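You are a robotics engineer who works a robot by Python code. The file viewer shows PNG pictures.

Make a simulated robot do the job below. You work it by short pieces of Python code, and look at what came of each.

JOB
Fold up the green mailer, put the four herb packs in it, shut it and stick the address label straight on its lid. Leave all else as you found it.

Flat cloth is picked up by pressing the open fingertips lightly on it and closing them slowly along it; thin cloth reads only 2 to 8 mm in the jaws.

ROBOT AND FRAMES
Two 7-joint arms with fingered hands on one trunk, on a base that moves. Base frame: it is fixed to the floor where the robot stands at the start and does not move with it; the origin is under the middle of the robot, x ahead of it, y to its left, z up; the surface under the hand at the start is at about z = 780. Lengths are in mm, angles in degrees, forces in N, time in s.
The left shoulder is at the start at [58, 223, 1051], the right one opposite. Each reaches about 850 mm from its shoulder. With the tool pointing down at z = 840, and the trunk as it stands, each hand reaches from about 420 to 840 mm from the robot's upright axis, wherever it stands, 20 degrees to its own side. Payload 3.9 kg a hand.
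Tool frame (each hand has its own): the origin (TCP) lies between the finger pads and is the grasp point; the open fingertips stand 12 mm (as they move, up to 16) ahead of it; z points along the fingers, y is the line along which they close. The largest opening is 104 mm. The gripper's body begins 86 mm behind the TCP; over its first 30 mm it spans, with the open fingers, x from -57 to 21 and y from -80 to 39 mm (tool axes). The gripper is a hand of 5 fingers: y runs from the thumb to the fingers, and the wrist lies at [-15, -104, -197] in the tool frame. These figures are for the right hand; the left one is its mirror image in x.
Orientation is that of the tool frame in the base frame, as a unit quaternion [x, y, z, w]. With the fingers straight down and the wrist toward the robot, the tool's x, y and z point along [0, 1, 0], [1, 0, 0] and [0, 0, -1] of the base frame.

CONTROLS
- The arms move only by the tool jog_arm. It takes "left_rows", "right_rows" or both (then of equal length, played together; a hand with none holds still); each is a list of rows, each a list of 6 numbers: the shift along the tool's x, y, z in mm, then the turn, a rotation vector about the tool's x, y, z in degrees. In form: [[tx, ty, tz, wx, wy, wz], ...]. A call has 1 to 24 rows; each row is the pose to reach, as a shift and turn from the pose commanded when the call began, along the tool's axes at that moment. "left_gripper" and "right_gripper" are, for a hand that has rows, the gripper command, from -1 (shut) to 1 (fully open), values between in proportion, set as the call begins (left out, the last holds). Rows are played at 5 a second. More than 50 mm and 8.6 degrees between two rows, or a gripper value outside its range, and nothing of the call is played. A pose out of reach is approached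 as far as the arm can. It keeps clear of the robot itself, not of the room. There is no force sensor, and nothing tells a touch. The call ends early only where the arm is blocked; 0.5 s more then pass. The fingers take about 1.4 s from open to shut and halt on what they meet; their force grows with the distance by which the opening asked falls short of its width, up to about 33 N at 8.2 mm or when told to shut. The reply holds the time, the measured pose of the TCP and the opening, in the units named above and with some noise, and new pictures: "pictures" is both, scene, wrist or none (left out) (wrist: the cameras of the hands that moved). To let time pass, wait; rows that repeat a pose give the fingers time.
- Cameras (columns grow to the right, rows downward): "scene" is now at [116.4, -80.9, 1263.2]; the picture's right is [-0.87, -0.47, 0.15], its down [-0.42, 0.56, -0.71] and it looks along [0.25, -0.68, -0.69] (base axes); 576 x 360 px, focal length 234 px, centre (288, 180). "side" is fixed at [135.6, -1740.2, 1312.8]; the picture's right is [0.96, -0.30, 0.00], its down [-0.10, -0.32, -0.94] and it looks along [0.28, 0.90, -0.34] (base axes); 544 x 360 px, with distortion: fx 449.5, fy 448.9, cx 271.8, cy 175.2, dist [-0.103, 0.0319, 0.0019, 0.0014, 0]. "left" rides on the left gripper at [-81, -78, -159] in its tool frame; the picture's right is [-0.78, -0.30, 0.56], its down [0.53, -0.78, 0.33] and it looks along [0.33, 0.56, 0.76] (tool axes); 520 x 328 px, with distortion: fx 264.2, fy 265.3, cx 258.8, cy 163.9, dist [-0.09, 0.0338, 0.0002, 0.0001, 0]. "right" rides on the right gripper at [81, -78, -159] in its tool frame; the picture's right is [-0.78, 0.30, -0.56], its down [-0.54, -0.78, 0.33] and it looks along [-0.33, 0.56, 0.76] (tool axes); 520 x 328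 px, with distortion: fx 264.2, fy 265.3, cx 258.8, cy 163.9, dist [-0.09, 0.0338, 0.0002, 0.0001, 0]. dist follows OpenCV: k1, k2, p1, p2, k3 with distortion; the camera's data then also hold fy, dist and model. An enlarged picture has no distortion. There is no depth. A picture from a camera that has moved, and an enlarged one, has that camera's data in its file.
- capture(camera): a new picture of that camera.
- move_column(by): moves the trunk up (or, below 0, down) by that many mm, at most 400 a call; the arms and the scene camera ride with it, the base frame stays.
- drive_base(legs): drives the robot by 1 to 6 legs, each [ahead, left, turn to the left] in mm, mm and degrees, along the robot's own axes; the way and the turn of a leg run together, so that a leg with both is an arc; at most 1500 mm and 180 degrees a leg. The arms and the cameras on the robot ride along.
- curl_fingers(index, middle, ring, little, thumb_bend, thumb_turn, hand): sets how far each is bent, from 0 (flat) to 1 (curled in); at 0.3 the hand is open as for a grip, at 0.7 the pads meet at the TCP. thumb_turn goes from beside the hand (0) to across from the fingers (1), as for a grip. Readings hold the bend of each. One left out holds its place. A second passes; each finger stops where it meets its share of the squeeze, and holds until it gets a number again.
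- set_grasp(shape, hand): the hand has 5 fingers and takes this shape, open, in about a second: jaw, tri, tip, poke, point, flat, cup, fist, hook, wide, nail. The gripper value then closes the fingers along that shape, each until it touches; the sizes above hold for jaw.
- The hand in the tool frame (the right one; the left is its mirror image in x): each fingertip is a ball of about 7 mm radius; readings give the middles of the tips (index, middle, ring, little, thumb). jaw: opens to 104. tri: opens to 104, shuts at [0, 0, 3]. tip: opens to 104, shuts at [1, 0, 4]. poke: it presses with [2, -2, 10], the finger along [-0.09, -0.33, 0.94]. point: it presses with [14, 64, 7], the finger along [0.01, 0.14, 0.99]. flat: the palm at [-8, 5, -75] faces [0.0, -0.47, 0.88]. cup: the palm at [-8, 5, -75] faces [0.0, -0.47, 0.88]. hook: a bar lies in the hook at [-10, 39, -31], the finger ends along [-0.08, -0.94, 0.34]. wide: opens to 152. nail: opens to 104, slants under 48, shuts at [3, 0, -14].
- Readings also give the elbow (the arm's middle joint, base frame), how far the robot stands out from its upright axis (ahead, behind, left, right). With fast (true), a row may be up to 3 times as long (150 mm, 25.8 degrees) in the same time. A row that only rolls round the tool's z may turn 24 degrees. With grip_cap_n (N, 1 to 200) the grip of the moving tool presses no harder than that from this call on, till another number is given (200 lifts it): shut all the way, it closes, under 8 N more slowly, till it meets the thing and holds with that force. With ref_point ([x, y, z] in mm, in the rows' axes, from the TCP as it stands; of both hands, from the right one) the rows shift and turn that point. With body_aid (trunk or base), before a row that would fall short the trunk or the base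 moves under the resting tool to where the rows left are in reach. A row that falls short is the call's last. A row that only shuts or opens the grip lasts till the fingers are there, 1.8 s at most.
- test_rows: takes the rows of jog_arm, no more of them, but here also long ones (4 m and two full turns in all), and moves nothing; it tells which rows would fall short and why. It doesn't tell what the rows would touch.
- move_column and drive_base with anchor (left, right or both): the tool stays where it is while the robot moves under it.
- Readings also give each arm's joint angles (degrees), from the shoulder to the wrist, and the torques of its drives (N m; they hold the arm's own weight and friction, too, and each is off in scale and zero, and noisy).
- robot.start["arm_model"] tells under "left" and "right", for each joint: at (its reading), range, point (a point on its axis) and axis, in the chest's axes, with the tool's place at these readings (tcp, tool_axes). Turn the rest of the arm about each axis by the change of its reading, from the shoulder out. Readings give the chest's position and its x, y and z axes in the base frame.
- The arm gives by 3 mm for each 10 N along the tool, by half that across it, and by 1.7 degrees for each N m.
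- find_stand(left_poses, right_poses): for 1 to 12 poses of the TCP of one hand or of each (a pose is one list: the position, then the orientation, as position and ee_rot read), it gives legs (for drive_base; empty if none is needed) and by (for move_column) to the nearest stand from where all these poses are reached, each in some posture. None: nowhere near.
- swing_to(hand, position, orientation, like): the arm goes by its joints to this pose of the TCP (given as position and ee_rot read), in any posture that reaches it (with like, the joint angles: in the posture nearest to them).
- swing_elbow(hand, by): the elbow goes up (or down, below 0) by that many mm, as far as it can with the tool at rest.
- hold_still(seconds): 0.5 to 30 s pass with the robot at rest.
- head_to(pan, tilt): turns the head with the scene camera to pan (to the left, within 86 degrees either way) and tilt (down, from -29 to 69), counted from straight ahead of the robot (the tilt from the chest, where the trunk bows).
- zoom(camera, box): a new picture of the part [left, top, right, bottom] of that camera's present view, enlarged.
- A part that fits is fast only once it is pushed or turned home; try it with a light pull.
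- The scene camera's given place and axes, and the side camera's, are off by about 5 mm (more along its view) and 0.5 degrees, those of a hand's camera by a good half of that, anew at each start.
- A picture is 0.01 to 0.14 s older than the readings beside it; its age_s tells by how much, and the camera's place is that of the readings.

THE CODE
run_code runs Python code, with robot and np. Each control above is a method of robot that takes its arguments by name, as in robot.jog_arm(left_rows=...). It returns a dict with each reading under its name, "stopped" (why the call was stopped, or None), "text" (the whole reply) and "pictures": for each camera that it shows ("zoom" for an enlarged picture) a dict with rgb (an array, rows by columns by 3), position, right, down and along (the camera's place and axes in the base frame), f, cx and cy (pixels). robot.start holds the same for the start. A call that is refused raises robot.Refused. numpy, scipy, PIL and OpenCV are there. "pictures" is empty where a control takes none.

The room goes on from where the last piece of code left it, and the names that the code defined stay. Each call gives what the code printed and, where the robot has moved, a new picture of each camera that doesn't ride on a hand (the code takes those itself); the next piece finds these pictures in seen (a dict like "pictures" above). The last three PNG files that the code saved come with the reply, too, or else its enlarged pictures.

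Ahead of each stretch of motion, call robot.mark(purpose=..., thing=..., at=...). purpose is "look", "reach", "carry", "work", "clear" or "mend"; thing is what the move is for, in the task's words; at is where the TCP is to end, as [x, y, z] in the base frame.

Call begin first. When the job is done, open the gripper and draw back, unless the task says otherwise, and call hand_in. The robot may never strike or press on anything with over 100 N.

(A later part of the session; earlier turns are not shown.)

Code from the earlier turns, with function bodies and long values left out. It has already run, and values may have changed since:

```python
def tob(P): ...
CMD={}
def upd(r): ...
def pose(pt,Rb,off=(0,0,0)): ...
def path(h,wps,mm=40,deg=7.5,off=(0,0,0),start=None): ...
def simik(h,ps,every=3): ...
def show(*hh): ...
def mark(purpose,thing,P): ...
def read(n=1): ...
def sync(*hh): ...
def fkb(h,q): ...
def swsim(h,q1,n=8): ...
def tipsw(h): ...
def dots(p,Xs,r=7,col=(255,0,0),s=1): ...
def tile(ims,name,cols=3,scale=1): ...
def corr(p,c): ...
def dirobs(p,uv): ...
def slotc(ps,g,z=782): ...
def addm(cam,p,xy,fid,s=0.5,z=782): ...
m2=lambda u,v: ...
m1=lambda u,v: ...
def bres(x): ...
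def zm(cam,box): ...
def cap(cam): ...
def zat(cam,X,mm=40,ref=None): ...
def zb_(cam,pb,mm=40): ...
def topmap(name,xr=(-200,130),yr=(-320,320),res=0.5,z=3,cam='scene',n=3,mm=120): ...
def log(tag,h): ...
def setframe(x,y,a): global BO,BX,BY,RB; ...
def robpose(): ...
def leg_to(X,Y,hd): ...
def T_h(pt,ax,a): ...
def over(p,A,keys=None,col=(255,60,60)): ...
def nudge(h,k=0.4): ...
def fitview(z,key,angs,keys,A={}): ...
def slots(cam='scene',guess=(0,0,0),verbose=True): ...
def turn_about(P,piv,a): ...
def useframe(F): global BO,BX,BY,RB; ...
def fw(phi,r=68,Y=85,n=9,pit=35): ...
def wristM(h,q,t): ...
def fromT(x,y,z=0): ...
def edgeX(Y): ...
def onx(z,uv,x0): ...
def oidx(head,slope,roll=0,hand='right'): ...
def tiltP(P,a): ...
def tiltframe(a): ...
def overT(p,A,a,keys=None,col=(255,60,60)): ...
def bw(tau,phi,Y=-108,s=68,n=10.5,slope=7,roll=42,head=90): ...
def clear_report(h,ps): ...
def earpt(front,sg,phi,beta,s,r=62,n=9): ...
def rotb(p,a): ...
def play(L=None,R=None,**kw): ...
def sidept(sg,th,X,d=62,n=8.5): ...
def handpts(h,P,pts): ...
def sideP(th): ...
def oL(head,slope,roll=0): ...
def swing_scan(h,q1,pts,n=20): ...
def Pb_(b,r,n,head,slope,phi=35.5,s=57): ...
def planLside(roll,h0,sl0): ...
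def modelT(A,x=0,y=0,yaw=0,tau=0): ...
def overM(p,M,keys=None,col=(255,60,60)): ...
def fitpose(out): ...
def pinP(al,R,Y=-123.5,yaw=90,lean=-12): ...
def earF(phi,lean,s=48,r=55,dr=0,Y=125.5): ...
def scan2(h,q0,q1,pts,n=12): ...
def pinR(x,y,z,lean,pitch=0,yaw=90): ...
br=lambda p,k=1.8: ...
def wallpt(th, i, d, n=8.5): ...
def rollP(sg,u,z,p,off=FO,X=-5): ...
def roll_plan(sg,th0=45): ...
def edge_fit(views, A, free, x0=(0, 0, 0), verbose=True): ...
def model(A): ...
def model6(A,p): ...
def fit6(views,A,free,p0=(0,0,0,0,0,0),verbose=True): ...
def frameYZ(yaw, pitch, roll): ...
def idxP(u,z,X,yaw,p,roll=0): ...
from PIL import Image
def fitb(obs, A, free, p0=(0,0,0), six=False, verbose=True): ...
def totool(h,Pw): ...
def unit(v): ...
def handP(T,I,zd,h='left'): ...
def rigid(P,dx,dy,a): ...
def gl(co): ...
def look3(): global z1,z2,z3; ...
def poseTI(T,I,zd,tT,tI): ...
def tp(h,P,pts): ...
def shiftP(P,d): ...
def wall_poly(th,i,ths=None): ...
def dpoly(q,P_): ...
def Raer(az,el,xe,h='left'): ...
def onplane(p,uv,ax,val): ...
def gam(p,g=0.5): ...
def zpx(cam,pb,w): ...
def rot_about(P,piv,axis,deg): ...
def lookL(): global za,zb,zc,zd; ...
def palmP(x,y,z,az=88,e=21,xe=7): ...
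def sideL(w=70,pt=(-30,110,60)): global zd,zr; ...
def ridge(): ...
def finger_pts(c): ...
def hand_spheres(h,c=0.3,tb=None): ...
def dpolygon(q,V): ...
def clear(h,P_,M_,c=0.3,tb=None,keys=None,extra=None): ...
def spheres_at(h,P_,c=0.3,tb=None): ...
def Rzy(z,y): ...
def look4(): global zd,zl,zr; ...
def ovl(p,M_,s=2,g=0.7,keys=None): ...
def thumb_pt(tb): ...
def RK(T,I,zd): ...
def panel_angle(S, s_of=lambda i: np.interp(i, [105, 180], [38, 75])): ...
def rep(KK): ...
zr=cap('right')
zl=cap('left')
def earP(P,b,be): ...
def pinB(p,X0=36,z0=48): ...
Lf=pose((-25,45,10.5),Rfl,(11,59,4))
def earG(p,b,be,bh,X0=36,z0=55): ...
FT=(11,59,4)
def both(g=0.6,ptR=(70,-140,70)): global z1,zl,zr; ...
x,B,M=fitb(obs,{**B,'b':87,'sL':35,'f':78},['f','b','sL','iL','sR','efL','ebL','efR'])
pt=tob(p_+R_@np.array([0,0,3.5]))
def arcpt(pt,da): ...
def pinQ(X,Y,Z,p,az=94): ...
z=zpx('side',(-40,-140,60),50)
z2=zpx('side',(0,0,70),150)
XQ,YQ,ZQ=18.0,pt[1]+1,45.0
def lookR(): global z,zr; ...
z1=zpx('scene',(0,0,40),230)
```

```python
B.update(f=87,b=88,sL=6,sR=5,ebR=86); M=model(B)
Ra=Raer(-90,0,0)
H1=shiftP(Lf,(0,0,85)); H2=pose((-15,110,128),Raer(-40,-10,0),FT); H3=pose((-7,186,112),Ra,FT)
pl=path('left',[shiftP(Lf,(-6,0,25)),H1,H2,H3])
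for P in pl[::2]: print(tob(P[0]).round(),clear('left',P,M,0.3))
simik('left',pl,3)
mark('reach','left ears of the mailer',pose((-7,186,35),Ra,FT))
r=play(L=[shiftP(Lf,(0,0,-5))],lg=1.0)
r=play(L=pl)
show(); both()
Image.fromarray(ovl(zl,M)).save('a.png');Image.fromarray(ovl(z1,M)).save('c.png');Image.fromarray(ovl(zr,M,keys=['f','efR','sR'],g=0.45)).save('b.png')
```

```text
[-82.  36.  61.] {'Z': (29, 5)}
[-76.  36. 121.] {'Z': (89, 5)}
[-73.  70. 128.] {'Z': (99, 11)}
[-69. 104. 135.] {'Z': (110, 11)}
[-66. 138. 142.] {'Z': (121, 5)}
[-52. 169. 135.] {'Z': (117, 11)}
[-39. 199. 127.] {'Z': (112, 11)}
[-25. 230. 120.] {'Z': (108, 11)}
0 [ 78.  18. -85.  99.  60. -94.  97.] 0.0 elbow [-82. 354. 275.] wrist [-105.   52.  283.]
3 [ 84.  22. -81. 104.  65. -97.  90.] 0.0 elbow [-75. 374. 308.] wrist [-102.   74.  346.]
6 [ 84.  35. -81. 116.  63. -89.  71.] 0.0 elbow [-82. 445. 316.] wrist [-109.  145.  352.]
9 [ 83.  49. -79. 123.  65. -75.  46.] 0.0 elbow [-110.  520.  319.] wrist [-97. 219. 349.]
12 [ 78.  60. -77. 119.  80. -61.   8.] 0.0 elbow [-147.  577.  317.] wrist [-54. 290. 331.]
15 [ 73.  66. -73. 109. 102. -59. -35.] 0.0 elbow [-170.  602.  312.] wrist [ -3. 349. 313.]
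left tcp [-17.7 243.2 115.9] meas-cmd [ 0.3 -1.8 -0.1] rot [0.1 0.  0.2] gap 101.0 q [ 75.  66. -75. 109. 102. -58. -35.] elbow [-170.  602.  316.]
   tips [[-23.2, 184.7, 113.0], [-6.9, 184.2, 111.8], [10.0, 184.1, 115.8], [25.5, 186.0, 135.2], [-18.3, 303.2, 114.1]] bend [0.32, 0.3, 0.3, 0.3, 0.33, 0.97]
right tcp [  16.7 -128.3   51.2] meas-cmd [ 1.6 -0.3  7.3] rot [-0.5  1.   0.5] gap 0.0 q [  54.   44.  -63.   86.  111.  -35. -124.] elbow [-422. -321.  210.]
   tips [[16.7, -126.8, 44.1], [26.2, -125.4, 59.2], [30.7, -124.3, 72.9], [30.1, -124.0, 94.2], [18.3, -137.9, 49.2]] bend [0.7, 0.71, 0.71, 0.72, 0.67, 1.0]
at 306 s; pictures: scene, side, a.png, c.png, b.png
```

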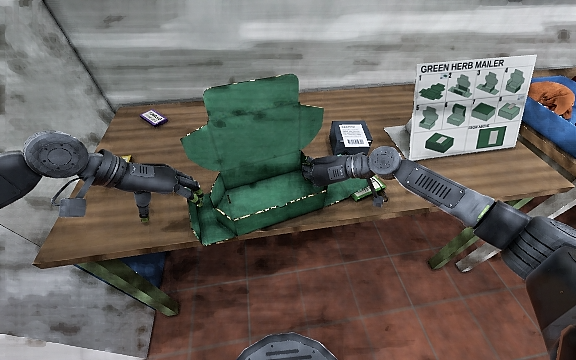

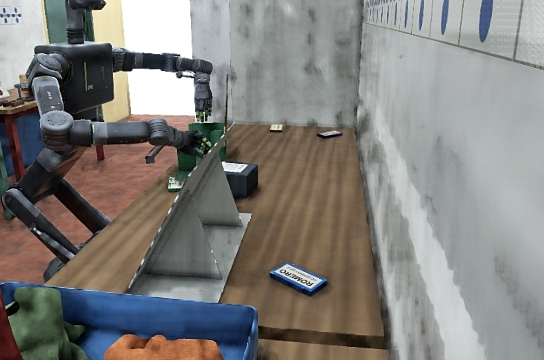

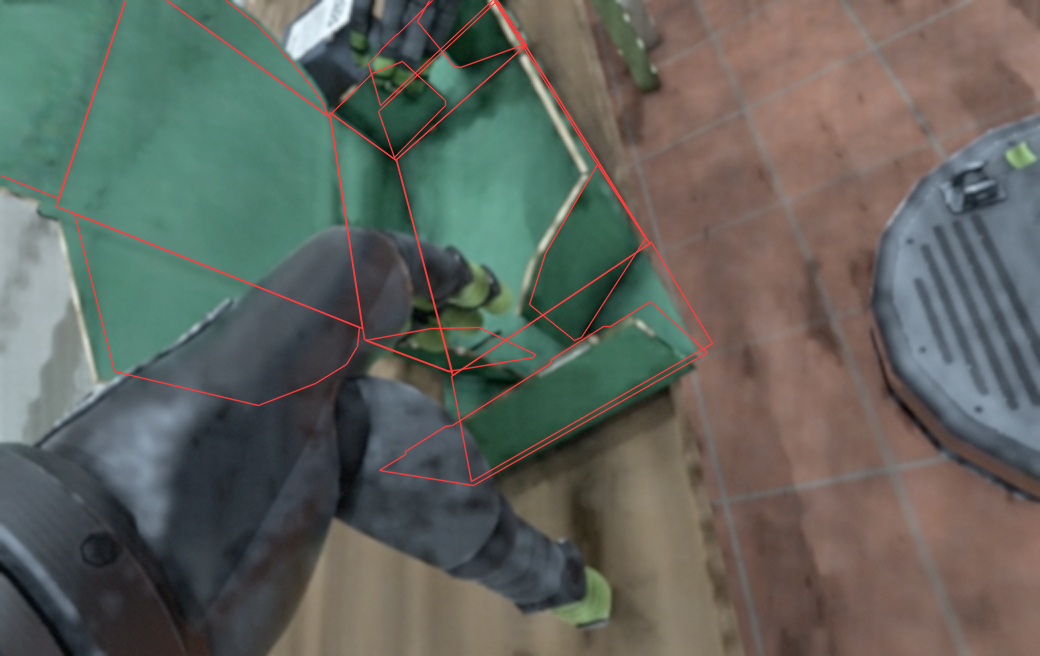

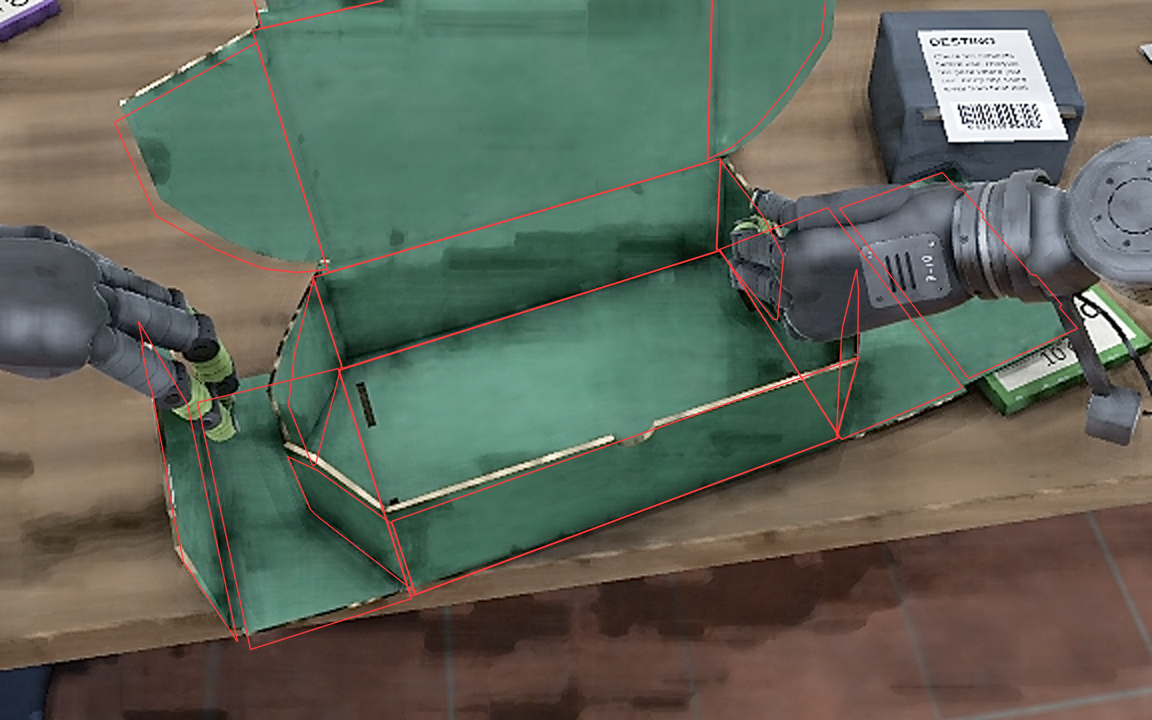

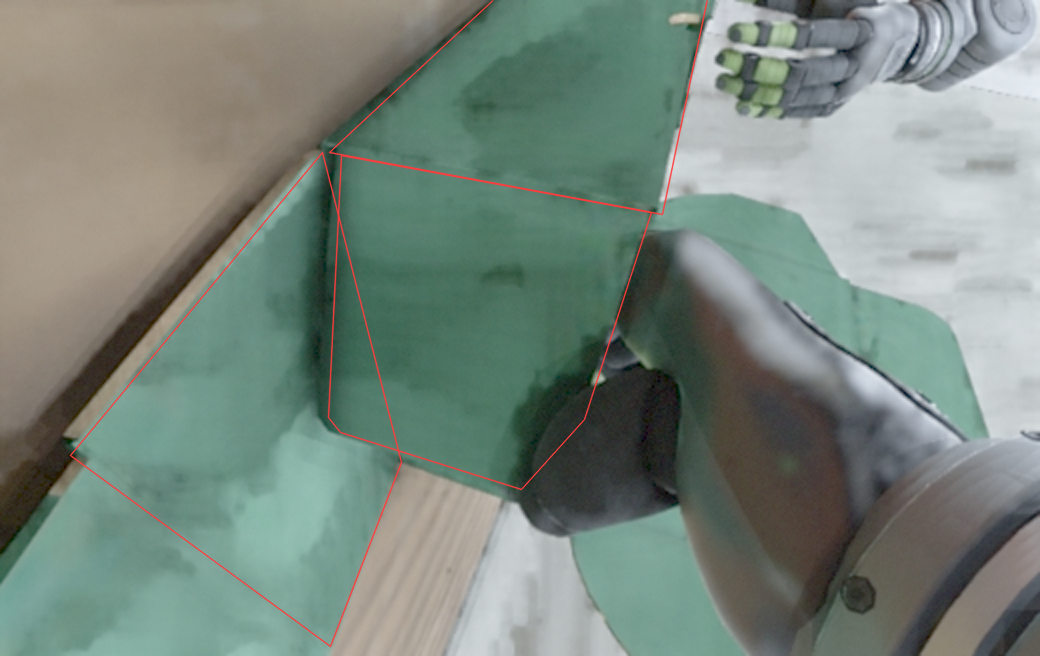

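```python
obs=[(z1,'f',1,(857,360)),(z1,'f',2,(386,511)),(z1,'f',0,(838,437)),(z1,'b',0,(718,250)),(z1,'b',3,(342,365)),(z1,'b',1,(722,158)),(z1,'slot',0,(361,384)),(z1,'slot',2,(373,425)),(z1,'efL',3,(286,444)),(z1,'sL',3,(245,632)),(z1,'iL',11,(177,546)),(z1,'dL',5,(122,104)),(z1,'ebL',4,(271,385)),
(zl,'f',2,(586,176)),(zl,'efL',3,(524,312)),(zl,'iL',11,(637,320)),(zl,'dL',5,(97,380)),(zl,'b',0,(395,160)),
(zr,'f',1,(660,213)),(zr,'f',0,(330,150)),(zr,'efR',2,(337,434))]
x,B2,M2=fitb(obs,B,['f','b','sL','iL','efL','ebL','efR'],six=True)
Image.fromarray(ovl(zl,M2)).save('a.png');Image.fromarray(ovl(z1,M2)).save('c.png')
for k in('efL','ebL','sL'): print(k,M2[k].round().tolist())
print(M2['iL'][[0,1,2,11]].round())
```

```text
pose [ 3.5 -1.1 -1.4 -0.9  0.1  0. ] {'f': np.float64(86.8), 'b': np.float64(86.7), 'sL': np.float64(6.2), 'iL': np.float64(80.8), 'efL': np.float64(59.1), 'ebL': np.float64(51.6), 'efR': np.float64(59.1)}
res [[-0.8, -1.2], [0.1, 0.3], [-2.6, 1.1], [1.4, 0.3], [2.0, -3.1], [0.4, -1.4], [-1.6, -0.3], [-1.4, 0.2], [-0.6, 1.2], [0.5, 1.9], [-1.1, 0.6], [-1.4, 0.9], [0.5, -26.9], [0.0, -2.7], [-2.5, -0.4], [-1.6, -1.0], [2.6, 0.5], [1.1, -0.5], [-0.4, -0.1], [-0.6, 0.6], [-0.3, -0.4]]
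efL [[-75.0, 126.0, 4.0], [-12.0, 162.0, 8.0], [-9.0, 164.0, 12.0], [-12.0, 164.0, 67.0], [-34.0, 152.0, 78.0], [-79.0, 126.0, 79.0]]
ebL [[88.0, 122.0, 4.0], [33.0, 169.0, 7.0], [30.0, 171.0, 12.0], [33.0, 171.0, 66.0], [53.0, 155.0, 77.0], [93.0, 122.0, 79.0]]
sL [[-76.0, 129.0, 1.0], [90.0, 125.0, 1.0], [91.0, 206.0, 9.0], [-74.0, 210.0, 10.0]]
[[-70. 215.  15.]
 [ 88. 211.  14.]
 [ 85. 215.  93.]
 [-68. 219.  94.]]
at 306 s; pictures: a.png, c.png
```

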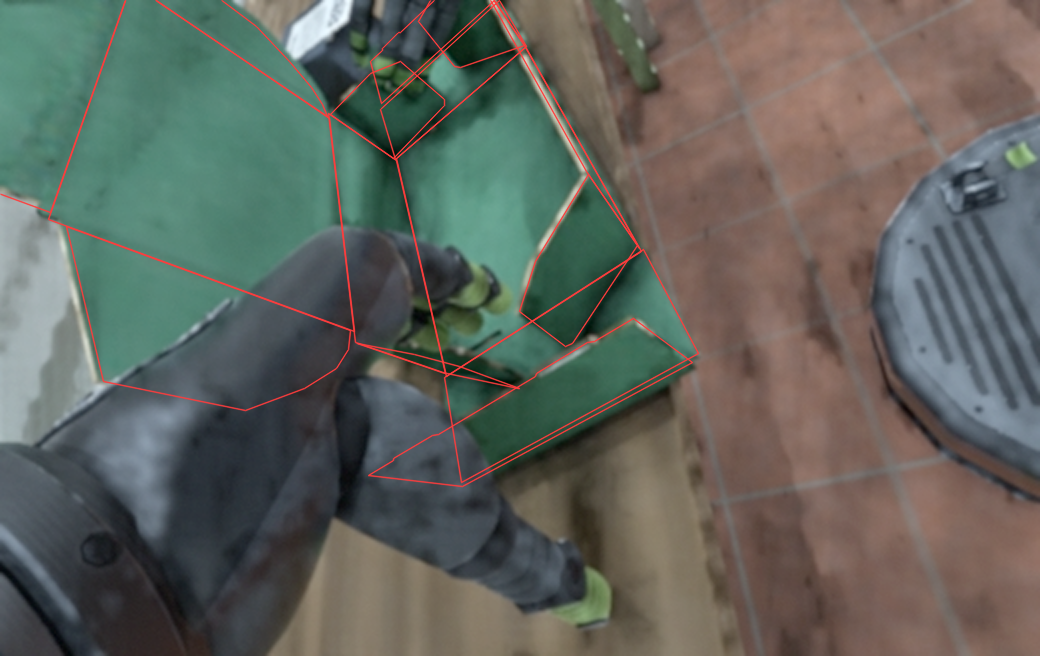

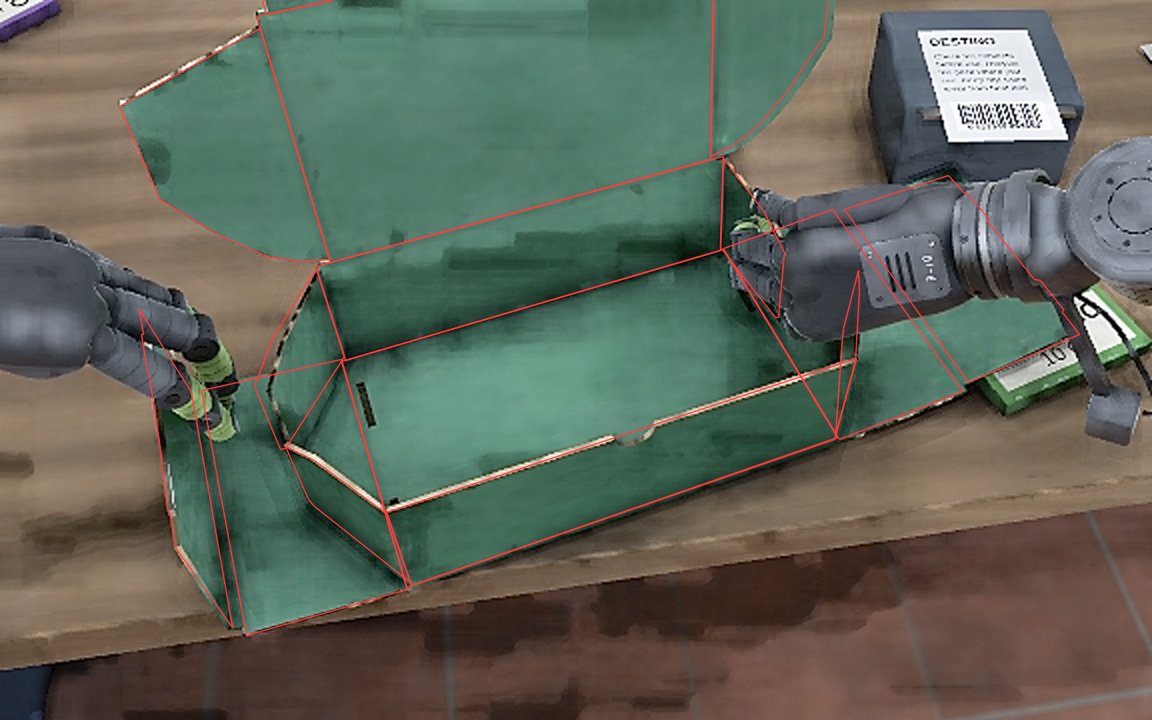

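```python
setframe(x[0],x[1],x[2]); B=dict(B2); B['ebL']=58; M=model(B)
Rs=Raer(-90,-12,0)
S1=pose((-2,183,36),Rs,FT); S2=pose((-3,123,34),Rs,FT)
pl=path('left',[pose((-2,184,80),Rs,FT),S1],mm=30)+path('left',[S2],mm=15,start=S1)
for P in pl: print(tob(P[0]).round(),clear('left',P,M,0.3))
mark('work','left ears of the mailer',S2)
r=play(L=pl)
show(); both()
```

```text
[-20. 243. 106.] {'Z': (89, 5)}
[-13. 241.  96.] {'efL': (14, 5), 'Z': (73, 5)}
[-13. 240.  74.] {'efL': (9, 4), 'ebL': (8, 17), 'Z': (51, 5)}
[-13. 240.  52.] {'efL': (6, 4), 'ebL': (4, 16), 'iL': (11, 0), 'Z': (29, 5)}
[-13. 228.  52.] {'efL': (-6, 4), 'ebL': (-4, 16), 'Z': (29, 5)}
[-13. 216.  51.] {'efL': (-5, 5), 'ebL': (-7, 23), 'Z': (29, 5)}
[-14. 204.  51.] {'efL': (3, 2), 'ebL': (3, 23), 'iL': (12, 27), 'Z': (28, 5)}
[-14. 192.  51.] {'efL': (12, 2), 'ebL': (13, 23), 'iL': (4, 27), 'Z': (28, 5)}
[-14. 180.  50.] {'iL': (-2, 26), 'Z': (27, 5)}
left tcp [-11.1 178.5  51.4] meas-cmd [ 2.9 -1.4  1.2] rot [-0.3 -0.3  0.2] gap 101.0 q [ 76.  48. -82.  99.  87. -63. -24.] elbow [-129.  516.  288.]
   tips [[-17.7, 122.1, 37.3], [1.8, 118.1, 35.8], [19.3, 118.7, 38.4], [32.1, 118.6, 59.0], [-11.7, 237.6, 61.7]] bend [0.32, 0.28, 0.29, 0.3, 0.3, 0.97]
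right tcp [  16.2 -129.1   52.3] meas-cmd [ 1.6 -2.6  8.4] rot [-0.4  0.5  0.4] gap 0.0 q [  54.   45.  -63.   87.  111.  -35. -124.] elbow [-419. -331.  209.]
   tips [[15.5, -126.4, 45.3], [26.6, -126.0, 61.2], [30.3, -125.1, 77.1], [29.1, -124.7, 95.4], [18.6, -137.6, 51.5]] bend [0.7, 0.71, 0.72, 0.72, 0.67, 1.0]
at 309 s; pictures: scene, side, a.png, b.png, c.png
```

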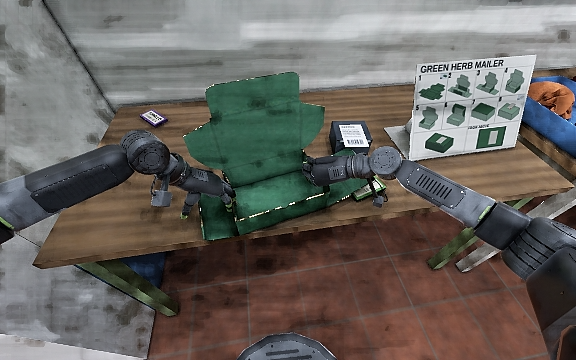

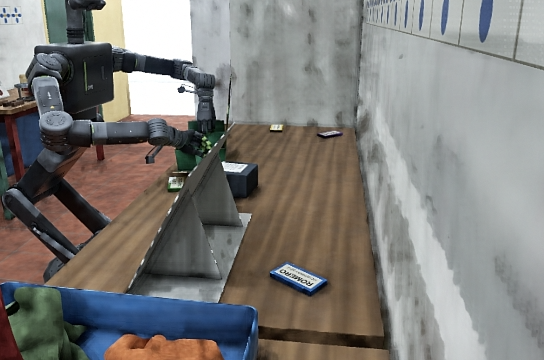

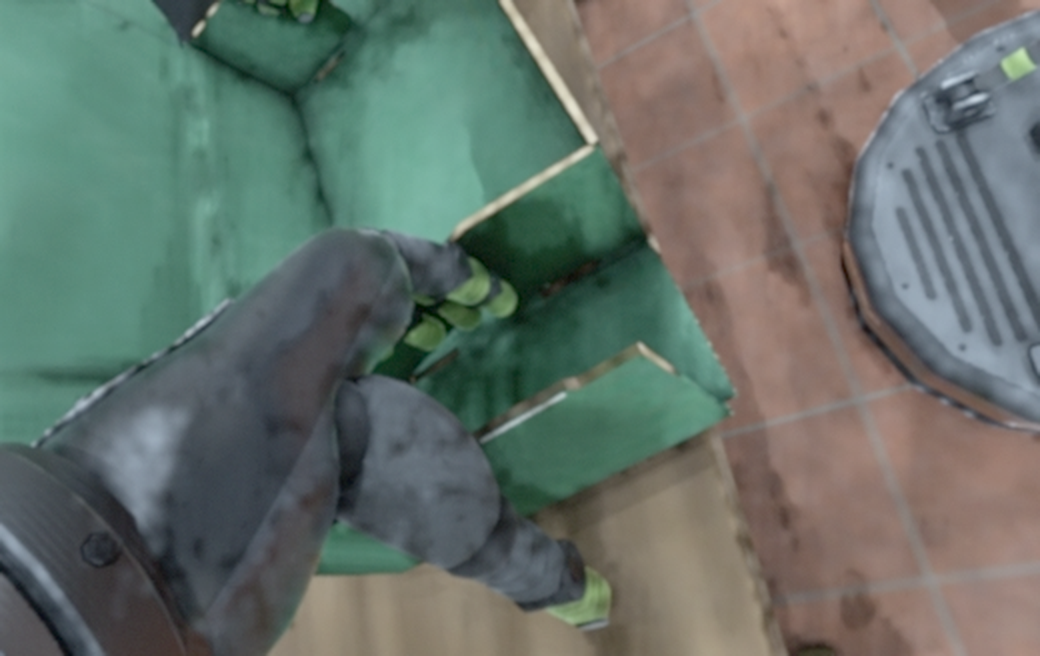

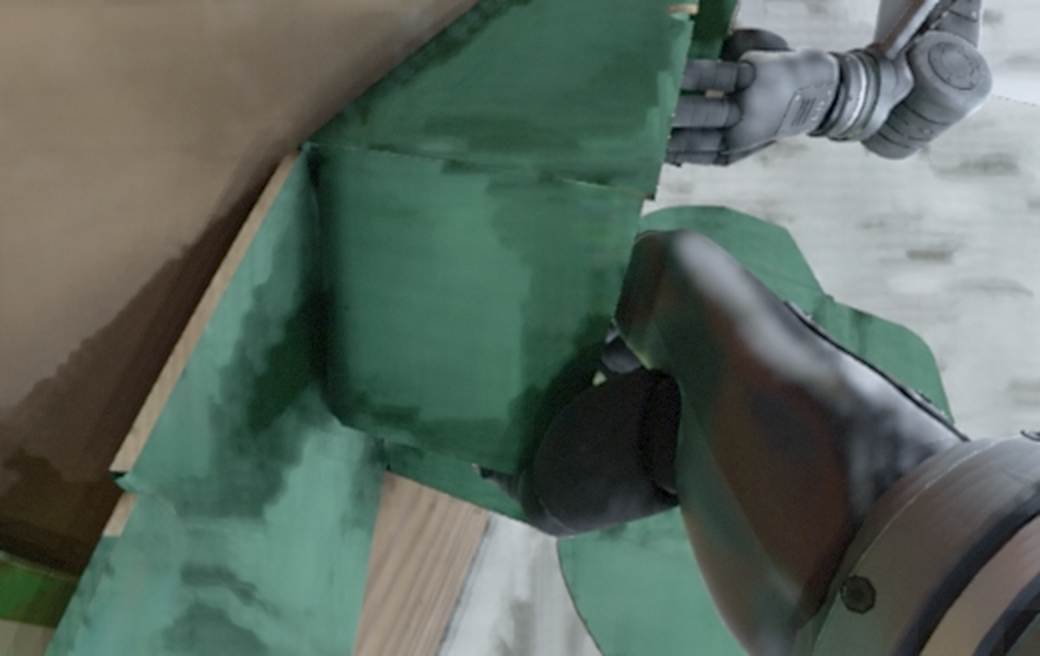

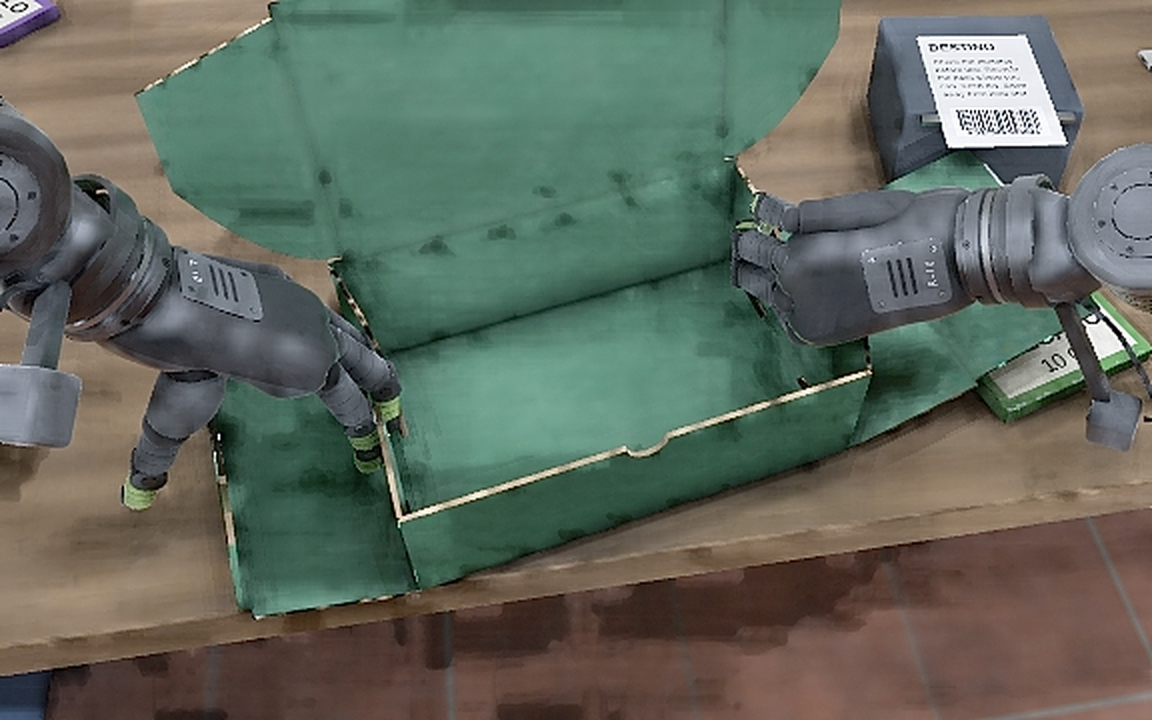

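```python
obs=[(z1,'f',1,(870,372)),(z1,'f',2,(402,521)),(z1,'f',0,(851,445)),(z1,'f',3,(419,590)),(z1,'b',1,(732,158)),(z1,'b',2,(334,262)),(z1,'sL',3,(254,617)),(z1,'dL',5,(137,95)),
(zl,'f',2,(594,144)),(zl,'efL',4,(453,238)),(zl,'iL',11,(640,343)),(zl,'b',0,(296,96)),(zl,'f',3,(652,240)),(zl,'sL',3,(734,398)),
(zr,'f',1,(655,198)),(zr,'f',0,(308,146)),(zr,'efR',2,(340,424)),(zr,'sR',3,(115,472)),(zr,'efR',3,(520,474))]
x,B2,M2=fitb(obs,{**B,'efL':95,'ebL':95,'sL':15,'sR':15},['f','b','sL','iL','efL','efR','sR'],six=True)
Image.fromarray(ovl(zl,M2)).save('a.png');Image.fromarray(ovl(z1,M2)).save('c.png')
z2=zpx('side',(0,0,70),150); Image.fromarray(ovl(z2,M2,g=0.6)).save('b.png')
```

```text
pose [-1.9 -8.  -1.5 -2.4 -0.  -0.5] {'f': np.float64(85.3), 'b': np.float64(82.8), 'sL': np.float64(16.6), 'iL': np.float64(84.2), 'efL': np.float64(92.1), 'efR': np.float64(66.9), 'sR': np.float64(16.5)}
res [[-0.3, -0.2], [-2.3, -1.0], [-3.1, 2.0], [1.1, -1.5], [2.3, 0.1], [-2.1, 0.6], [1.1, 1.5], [0.2, -0.6], [-0.6, 1.0], [6.1, -0.8], [-0.1, 0.0], [-0.2, 1.6], [-4.1, -1.6], [-0.5, -2.6], [0.4, -0.3], [-0.3, -0.8], [0.3, 0.1], [0.0, -0.6], [1.0, 0.5]]
at 309 s; pictures: a.png, c.png, b.png
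```

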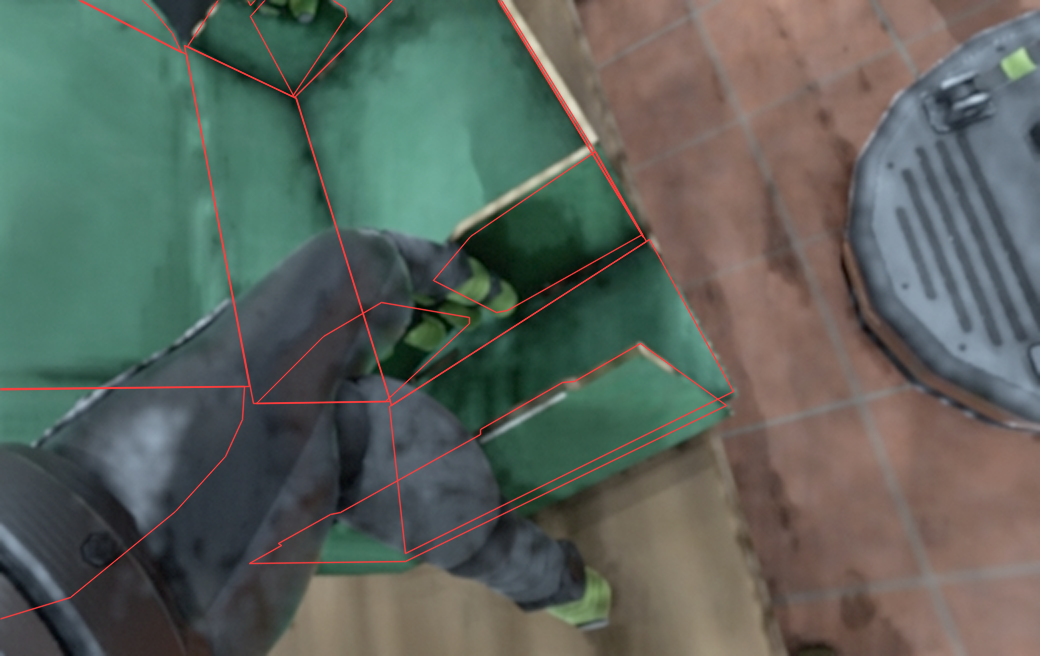

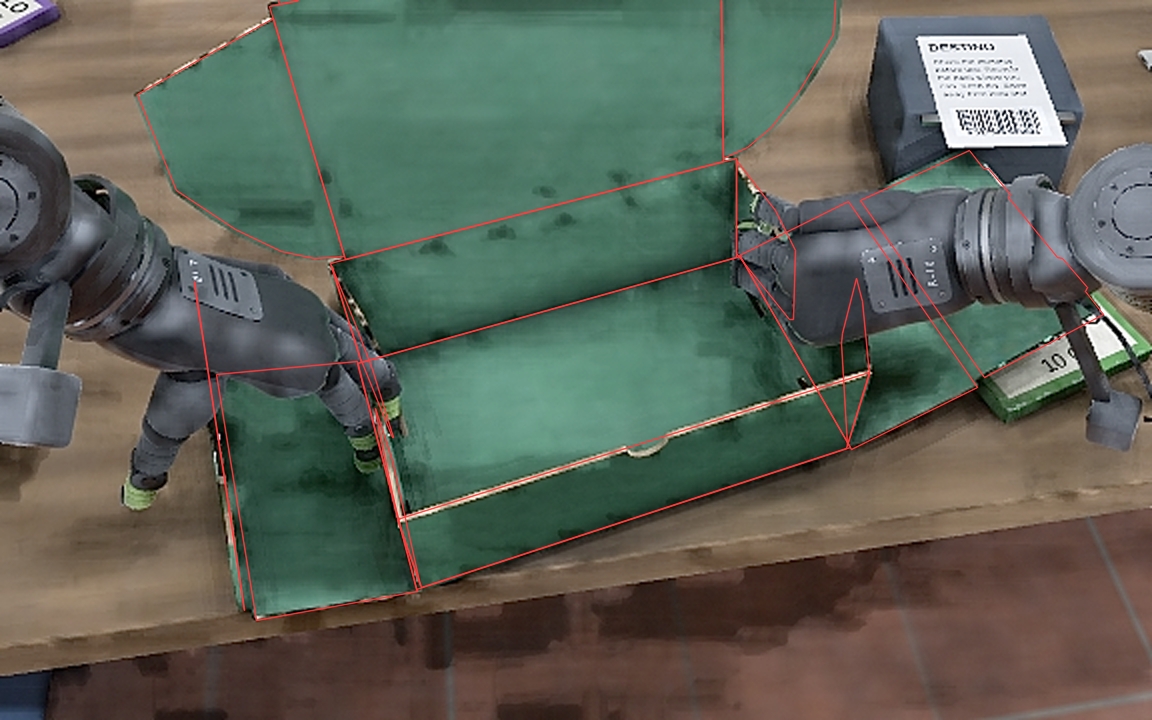

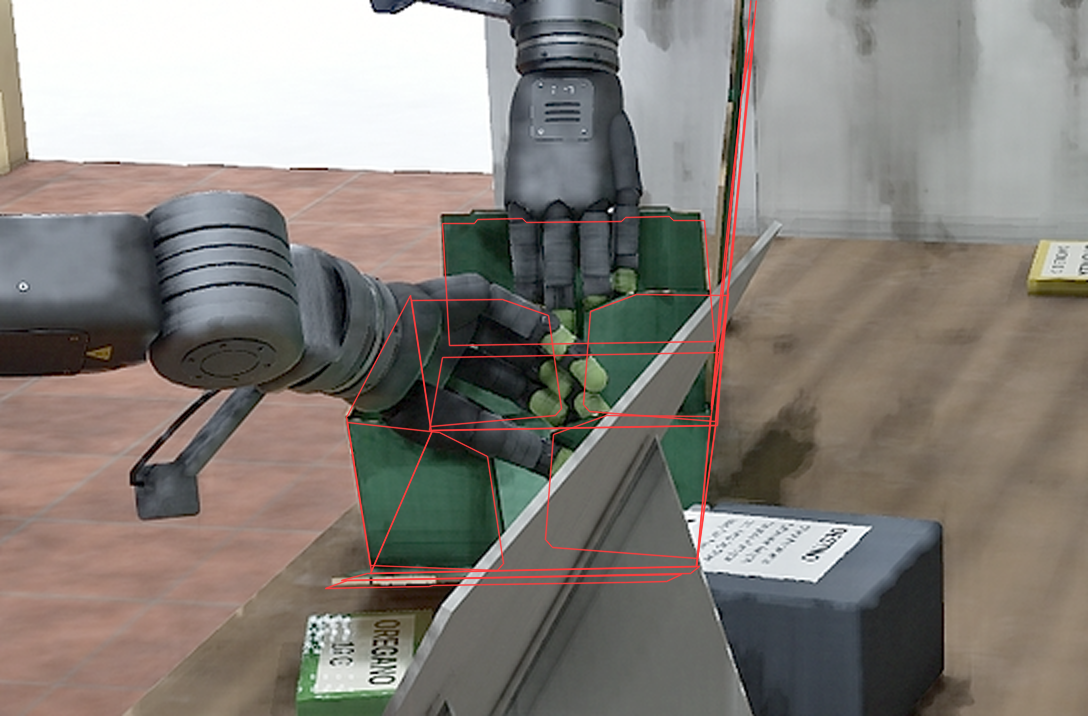

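```python
setframe(x[0],x[1],x[2]); B=dict(B2); B['b']=84; M=model(B)
print(tob(CMD['left'][0]+CMD['left'][1]@np.array(FT)))
S3=pose((1,102,36),Raer(-90,-17,0),FT)
print(clear('left',S3,model({**B,'efL':120,'ebL':120}),0.3))
mark('work','left ears of the mailer',S3)
r=play(L=path('left',[S3],mm=11,off=FT))
show(); both()
z2=zpx('side',(0,0,70),150); Image.fromarray(ovl(z2,model({**B,'efL':120,'ebL':120}),g=0.6)).save('b.png')
Image.fromarray(ovl(zl,model({**B,'efL':120,'ebL':120}))).save('a.png')
```

```text
[ -4.49257097 130.95844653  34.        ]
{'efL': (1, 4), 'ebL': (-9, 22), 'iL': (-7, 26), 'Z': (29, 5)}
left tcp [ -9.9 156.3  57.1] meas-cmd [ 0.1 -0.9  0. ] rot [-0.1 -0.1 -0.2] gap 100.4 q [ 80.  40. -85.  94.  86. -68. -22.] elbow [-118.  476.  297.]
   tips [[-15.0, 110.5, 37.6], [0.5, 100.9, 36.1], [17.2, 98.5, 39.4], [32.1, 99.3, 58.9], [-10.1, 214.3, 72.8]] bend [0.37, 0.3, 0.3, 0.32, 0.3, 0.97]
right tcp [  21.  -118.1   52.9] meas-cmd [1.5 0.  9. ] rot [-0.5  0.3  0.6] gap 0.0 q [  54.   45.  -63.   87.  111.  -35. -125.] elbow [-408. -332.  206.]
   tips [[20.3, -115.4, 45.9], [31.4, -114.6, 61.9], [34.9, -113.6, 77.8], [33.7, -113.2, 96.0], [25.1, -126.9, 53.1]] bend [0.7, 0.71, 0.72, 0.72, 0.67, 1.0]
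at 311 s; pictures: scene, side, c.png, b.png, a.png
```

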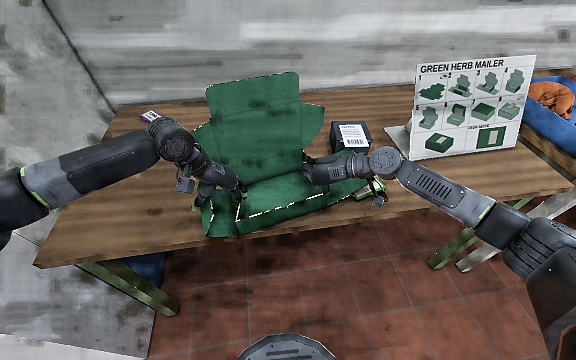

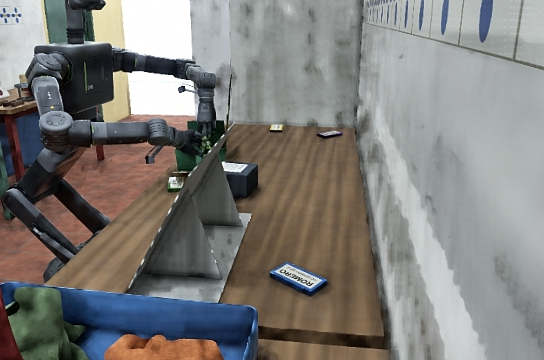

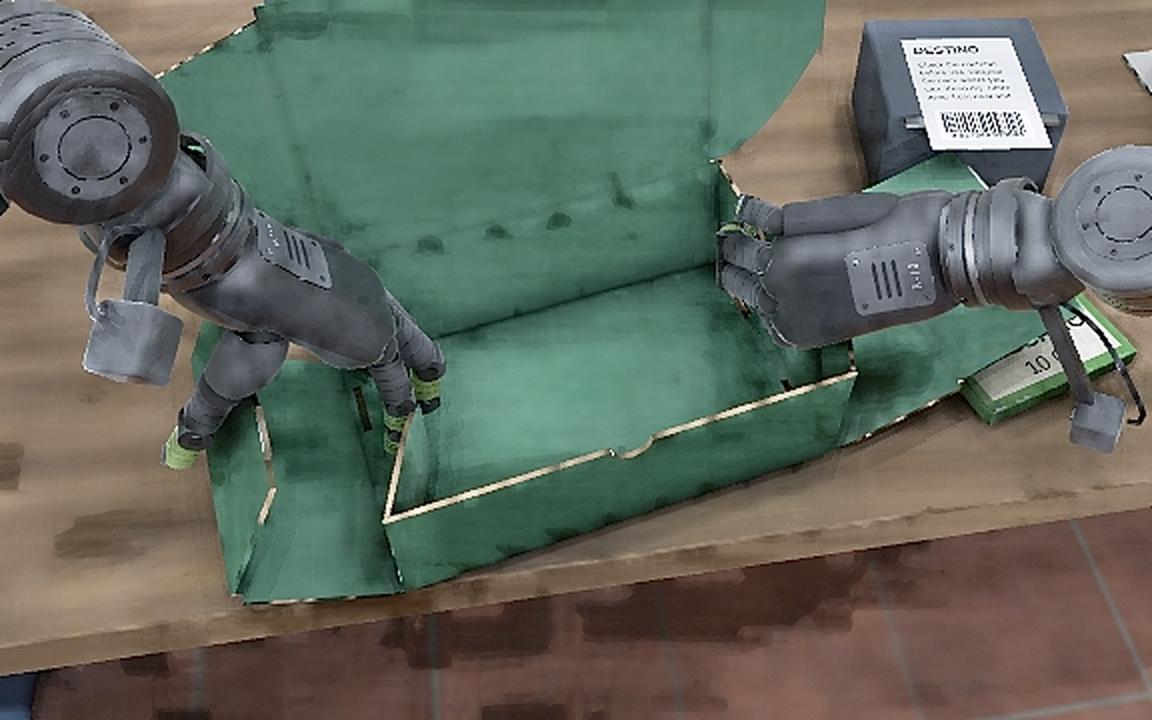

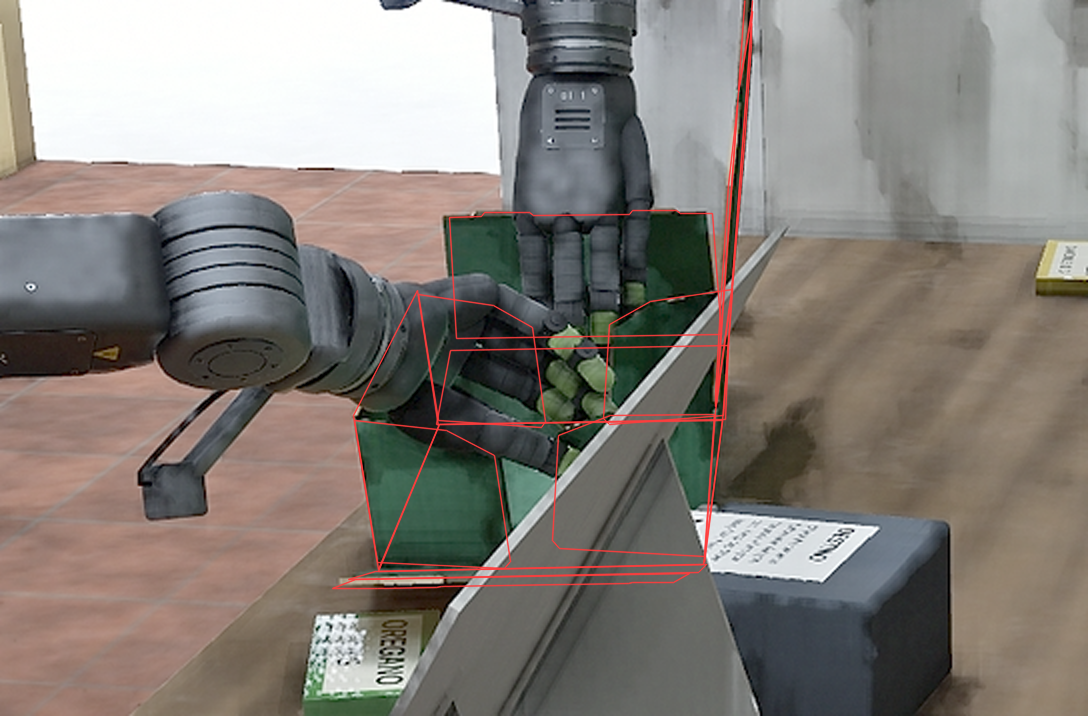

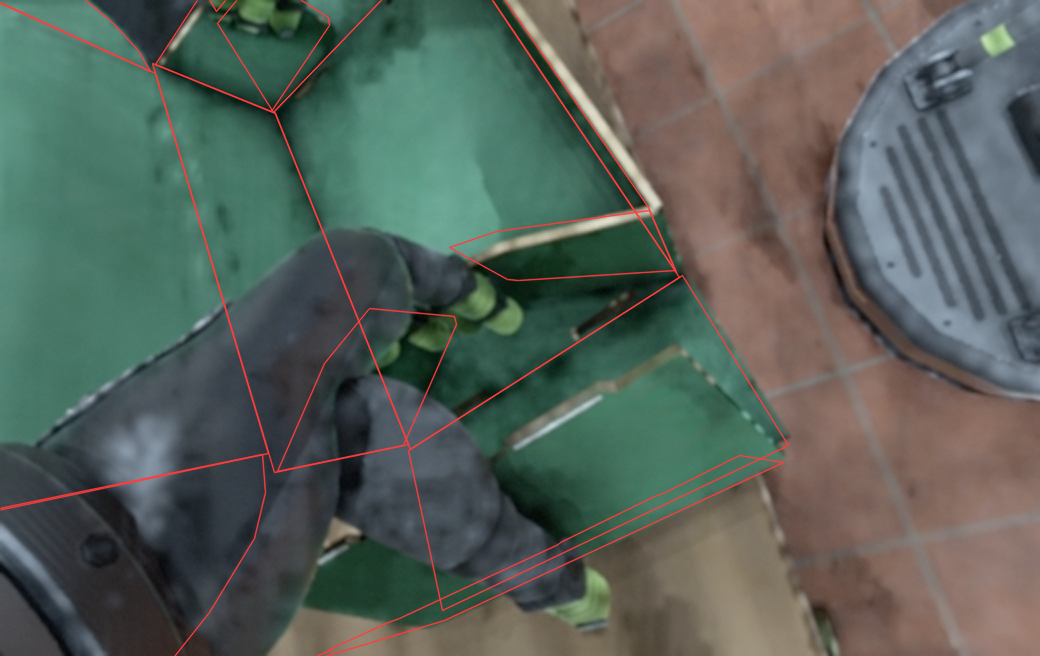

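```python
TH=(0,-60,2)
def LT(Y,Z,el,X=-6,off=TH): return pose((X,Y,Z),Raer(-90,el,0),off)
Ws=[LT(211,66,-2,-9),LT(207,52,18,-8),LT(190,50,38,-6),LT(168,57,49,-4),LT(150,61,47,-2),LT(138,62,42,0)]
pl=path('left',Ws,mm=16,off=TH)
def wall_s(S,i=84):
    for s in np.arange(16,96,1.0):
        Mm=model({**B,'sL':s,'iL':i}); q=S[24:29]
        d=min((dpolygon(q[:,:3],Mm[k])-q[:,3]-1.5).min() for k in('sL','iL'))
        if d>=-0.5:
            W=wall_poly(s,i); 
            tip=S[24]; n=np.array([np.sin(np.radians(s)),-np.cos(np.radians(s))])
            out=(np.array([tip[1]-128,tip[2]-1.5])@n>0) or (np.array([tip[1]-(128-W[2][0]),tip[2]-W[2][1]])@np.array([np.sin(np.radians(s+i)),-np.cos(np.radians(s+i))])>0)
            if out: return s
    return 95
for P in pl:
    S=spheres_at('left',P,0.3); s=wall_s(S)
    Mm=model({**B,'sL':s,'iL':84,'efL':90,'ebL':90}); q=np.r_[S[:24],S[29:]]
    print(S[24,:3].round(),S[11,:3].round(),'s',s,'finger/palm-panel',round((dpolygon(q[:,:3],Mm['iL'])-q[:,3]-1.5).min()),clear('left',P,Mm,0.3,keys=['dL','l']),'wrist',S[-3,:3].round())
simik('left',pl,3)
```

```text
[-10. 213.  69.] [ 2. 96. 49.] s 27.0 finger/palm-panel 30 {'Z': (41, 5)} wrist [  5. 224. 273.]
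[ -9. 211.  66.] [ 2. 92. 61.] s 25.0 finger/palm-panel 33 {'Z': (53, 5)} wrist [  6. 248. 266.]
[ -9. 210.  61.] [ 2. 91. 70.] s 22.0 finger/palm-panel 35 {'Z': (54, 24)} wrist [  6. 270. 256.]
[ -8. 208.  57.] [ 3. 91. 79.] s 26.0 finger/palm-panel 24 {'Z': (49, 24)} wrist [  7. 291. 243.]
[ -8. 207.  52.] [ 3. 94. 88.] s 33.0 finger/palm-panel 10 {'Z': (44, 24)} wrist [  7. 310. 228.]
[ -7. 201.  51.] [  4.  93. 100.] s 38.0 finger/palm-panel 8 {'Z': (44, 24)} wrist [  8. 324. 214.]
[ -7. 196.  51.] [  4.  94. 112.] s 42.0 finger/palm-panel 8 {'Z': (43, 24)} wrist [  8. 337. 198.]
[ -6. 190.  50.] [  5.  96. 122.] s 45.0 finger/palm-panel 10 {'Z': (42, 24)} wrist [  9. 347. 180.]
[ -5. 179.  54.] [  6.  92. 135.] s 53.0 finger/palm-panel 11 {'Z': (46, 24)} wrist [ 10. 348. 168.]
[ -4. 168.  57.] [  7.  89. 146.] s 62.0 finger/palm-panel 15 {'Z': (50, 24)} wrist [ 11. 347. 154.]
[ -3. 159.  59.] [  8.  79. 147.] s 70.0 finger/palm-panel 19 {'Z': (52, 24)} wrist [ 12. 336. 159.]
[ -2. 150.  61.] [  9.  68. 147.] s 78.0 finger/palm-panel 27 {'Z': (54, 24)} wrist [ 13. 326. 165.]
[ -0. 138.  62.] [ 11.  49. 141.] s 89.0 finger/palm-panel 34 {'Z': (54, 24)} wrist [ 15. 304. 180.]
0 [ 77.  43. -82.  95.  89. -63. -26.] 0.0 elbow [-128.  495.  289.] wrist [  6. 224. 273.]
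3 [ 66.  51. -73.  97. 103. -48. -43.] 0.0 elbow [-163.  541.  262.] wrist [  7. 291. 243.]
6 [ 50.  53. -58.  95. 125. -43. -69.] 0.0 elbow [-197.  559.  220.] wrist [  8. 337. 198.]
9 [ 38.  47. -44.  89. 141. -47. -88.] 0.0 elbow [-220.  543.  172.] wrist [ 11. 347. 154.]
12 [ 47.  45. -53.  90. 132. -41. -77.] 0.0 elbow [-192.  526.  189.] wrist [ 15. 304. 180.]
at 311 s; pictures: none, as the robot has not moved
```

```python
mark('work','left side wall of the mailer',Ws[-1])
r=play(L=pl)
show(); both()
z2=zpx('side',(0,0,70),150); Image.fromarray(ovl(z2,model({**B,'efL':90,'ebL':90,'sL':89}),g=0.6)).save('b.png')
Image.fromarray(ovl(zl,model({**B,'efL':90,'ebL':90,'sL':89}))).save('a.png')
```

```text
left tcp [ -1.2  94.4 103.7] meas-cmd [-1.2 -0.3  0.1] rot [-0. -0. -0.] gap 94.5 q [ 46.  45. -52.  91. 131. -41. -76.] elbow [-193.  525.  186.]
   tips [[-7.2, 50.4, 139.1], [9.4, 47.8, 140.3], [26.6, 49.9, 144.1], [41.0, 64.8, 154.9], [-1.0, 136.1, 65.0]] bend [0.31, 0.3, 0.3, 0.31, 0.38, 0.98]
right tcp [  20.2 -120.    52.9] meas-cmd [ 0.7 -1.9  9. ] rot [-0.6  0.3  0.5] gap 0.0 q [  54.   45.  -63.   87.  111.  -35. -125.] elbow [-410. -335.  210.]
   tips [[19.4, -117.4, 45.9], [30.5, -116.6, 61.9], [34.1, -115.6, 77.8], [32.9, -115.2, 96.0], [23.3, -128.9, 51.9]] bend [0.7, 0.71, 0.72, 0.72, 0.67, 1.0]
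at 317 s; pictures: scene, side, c.png, b.png, a.png
```

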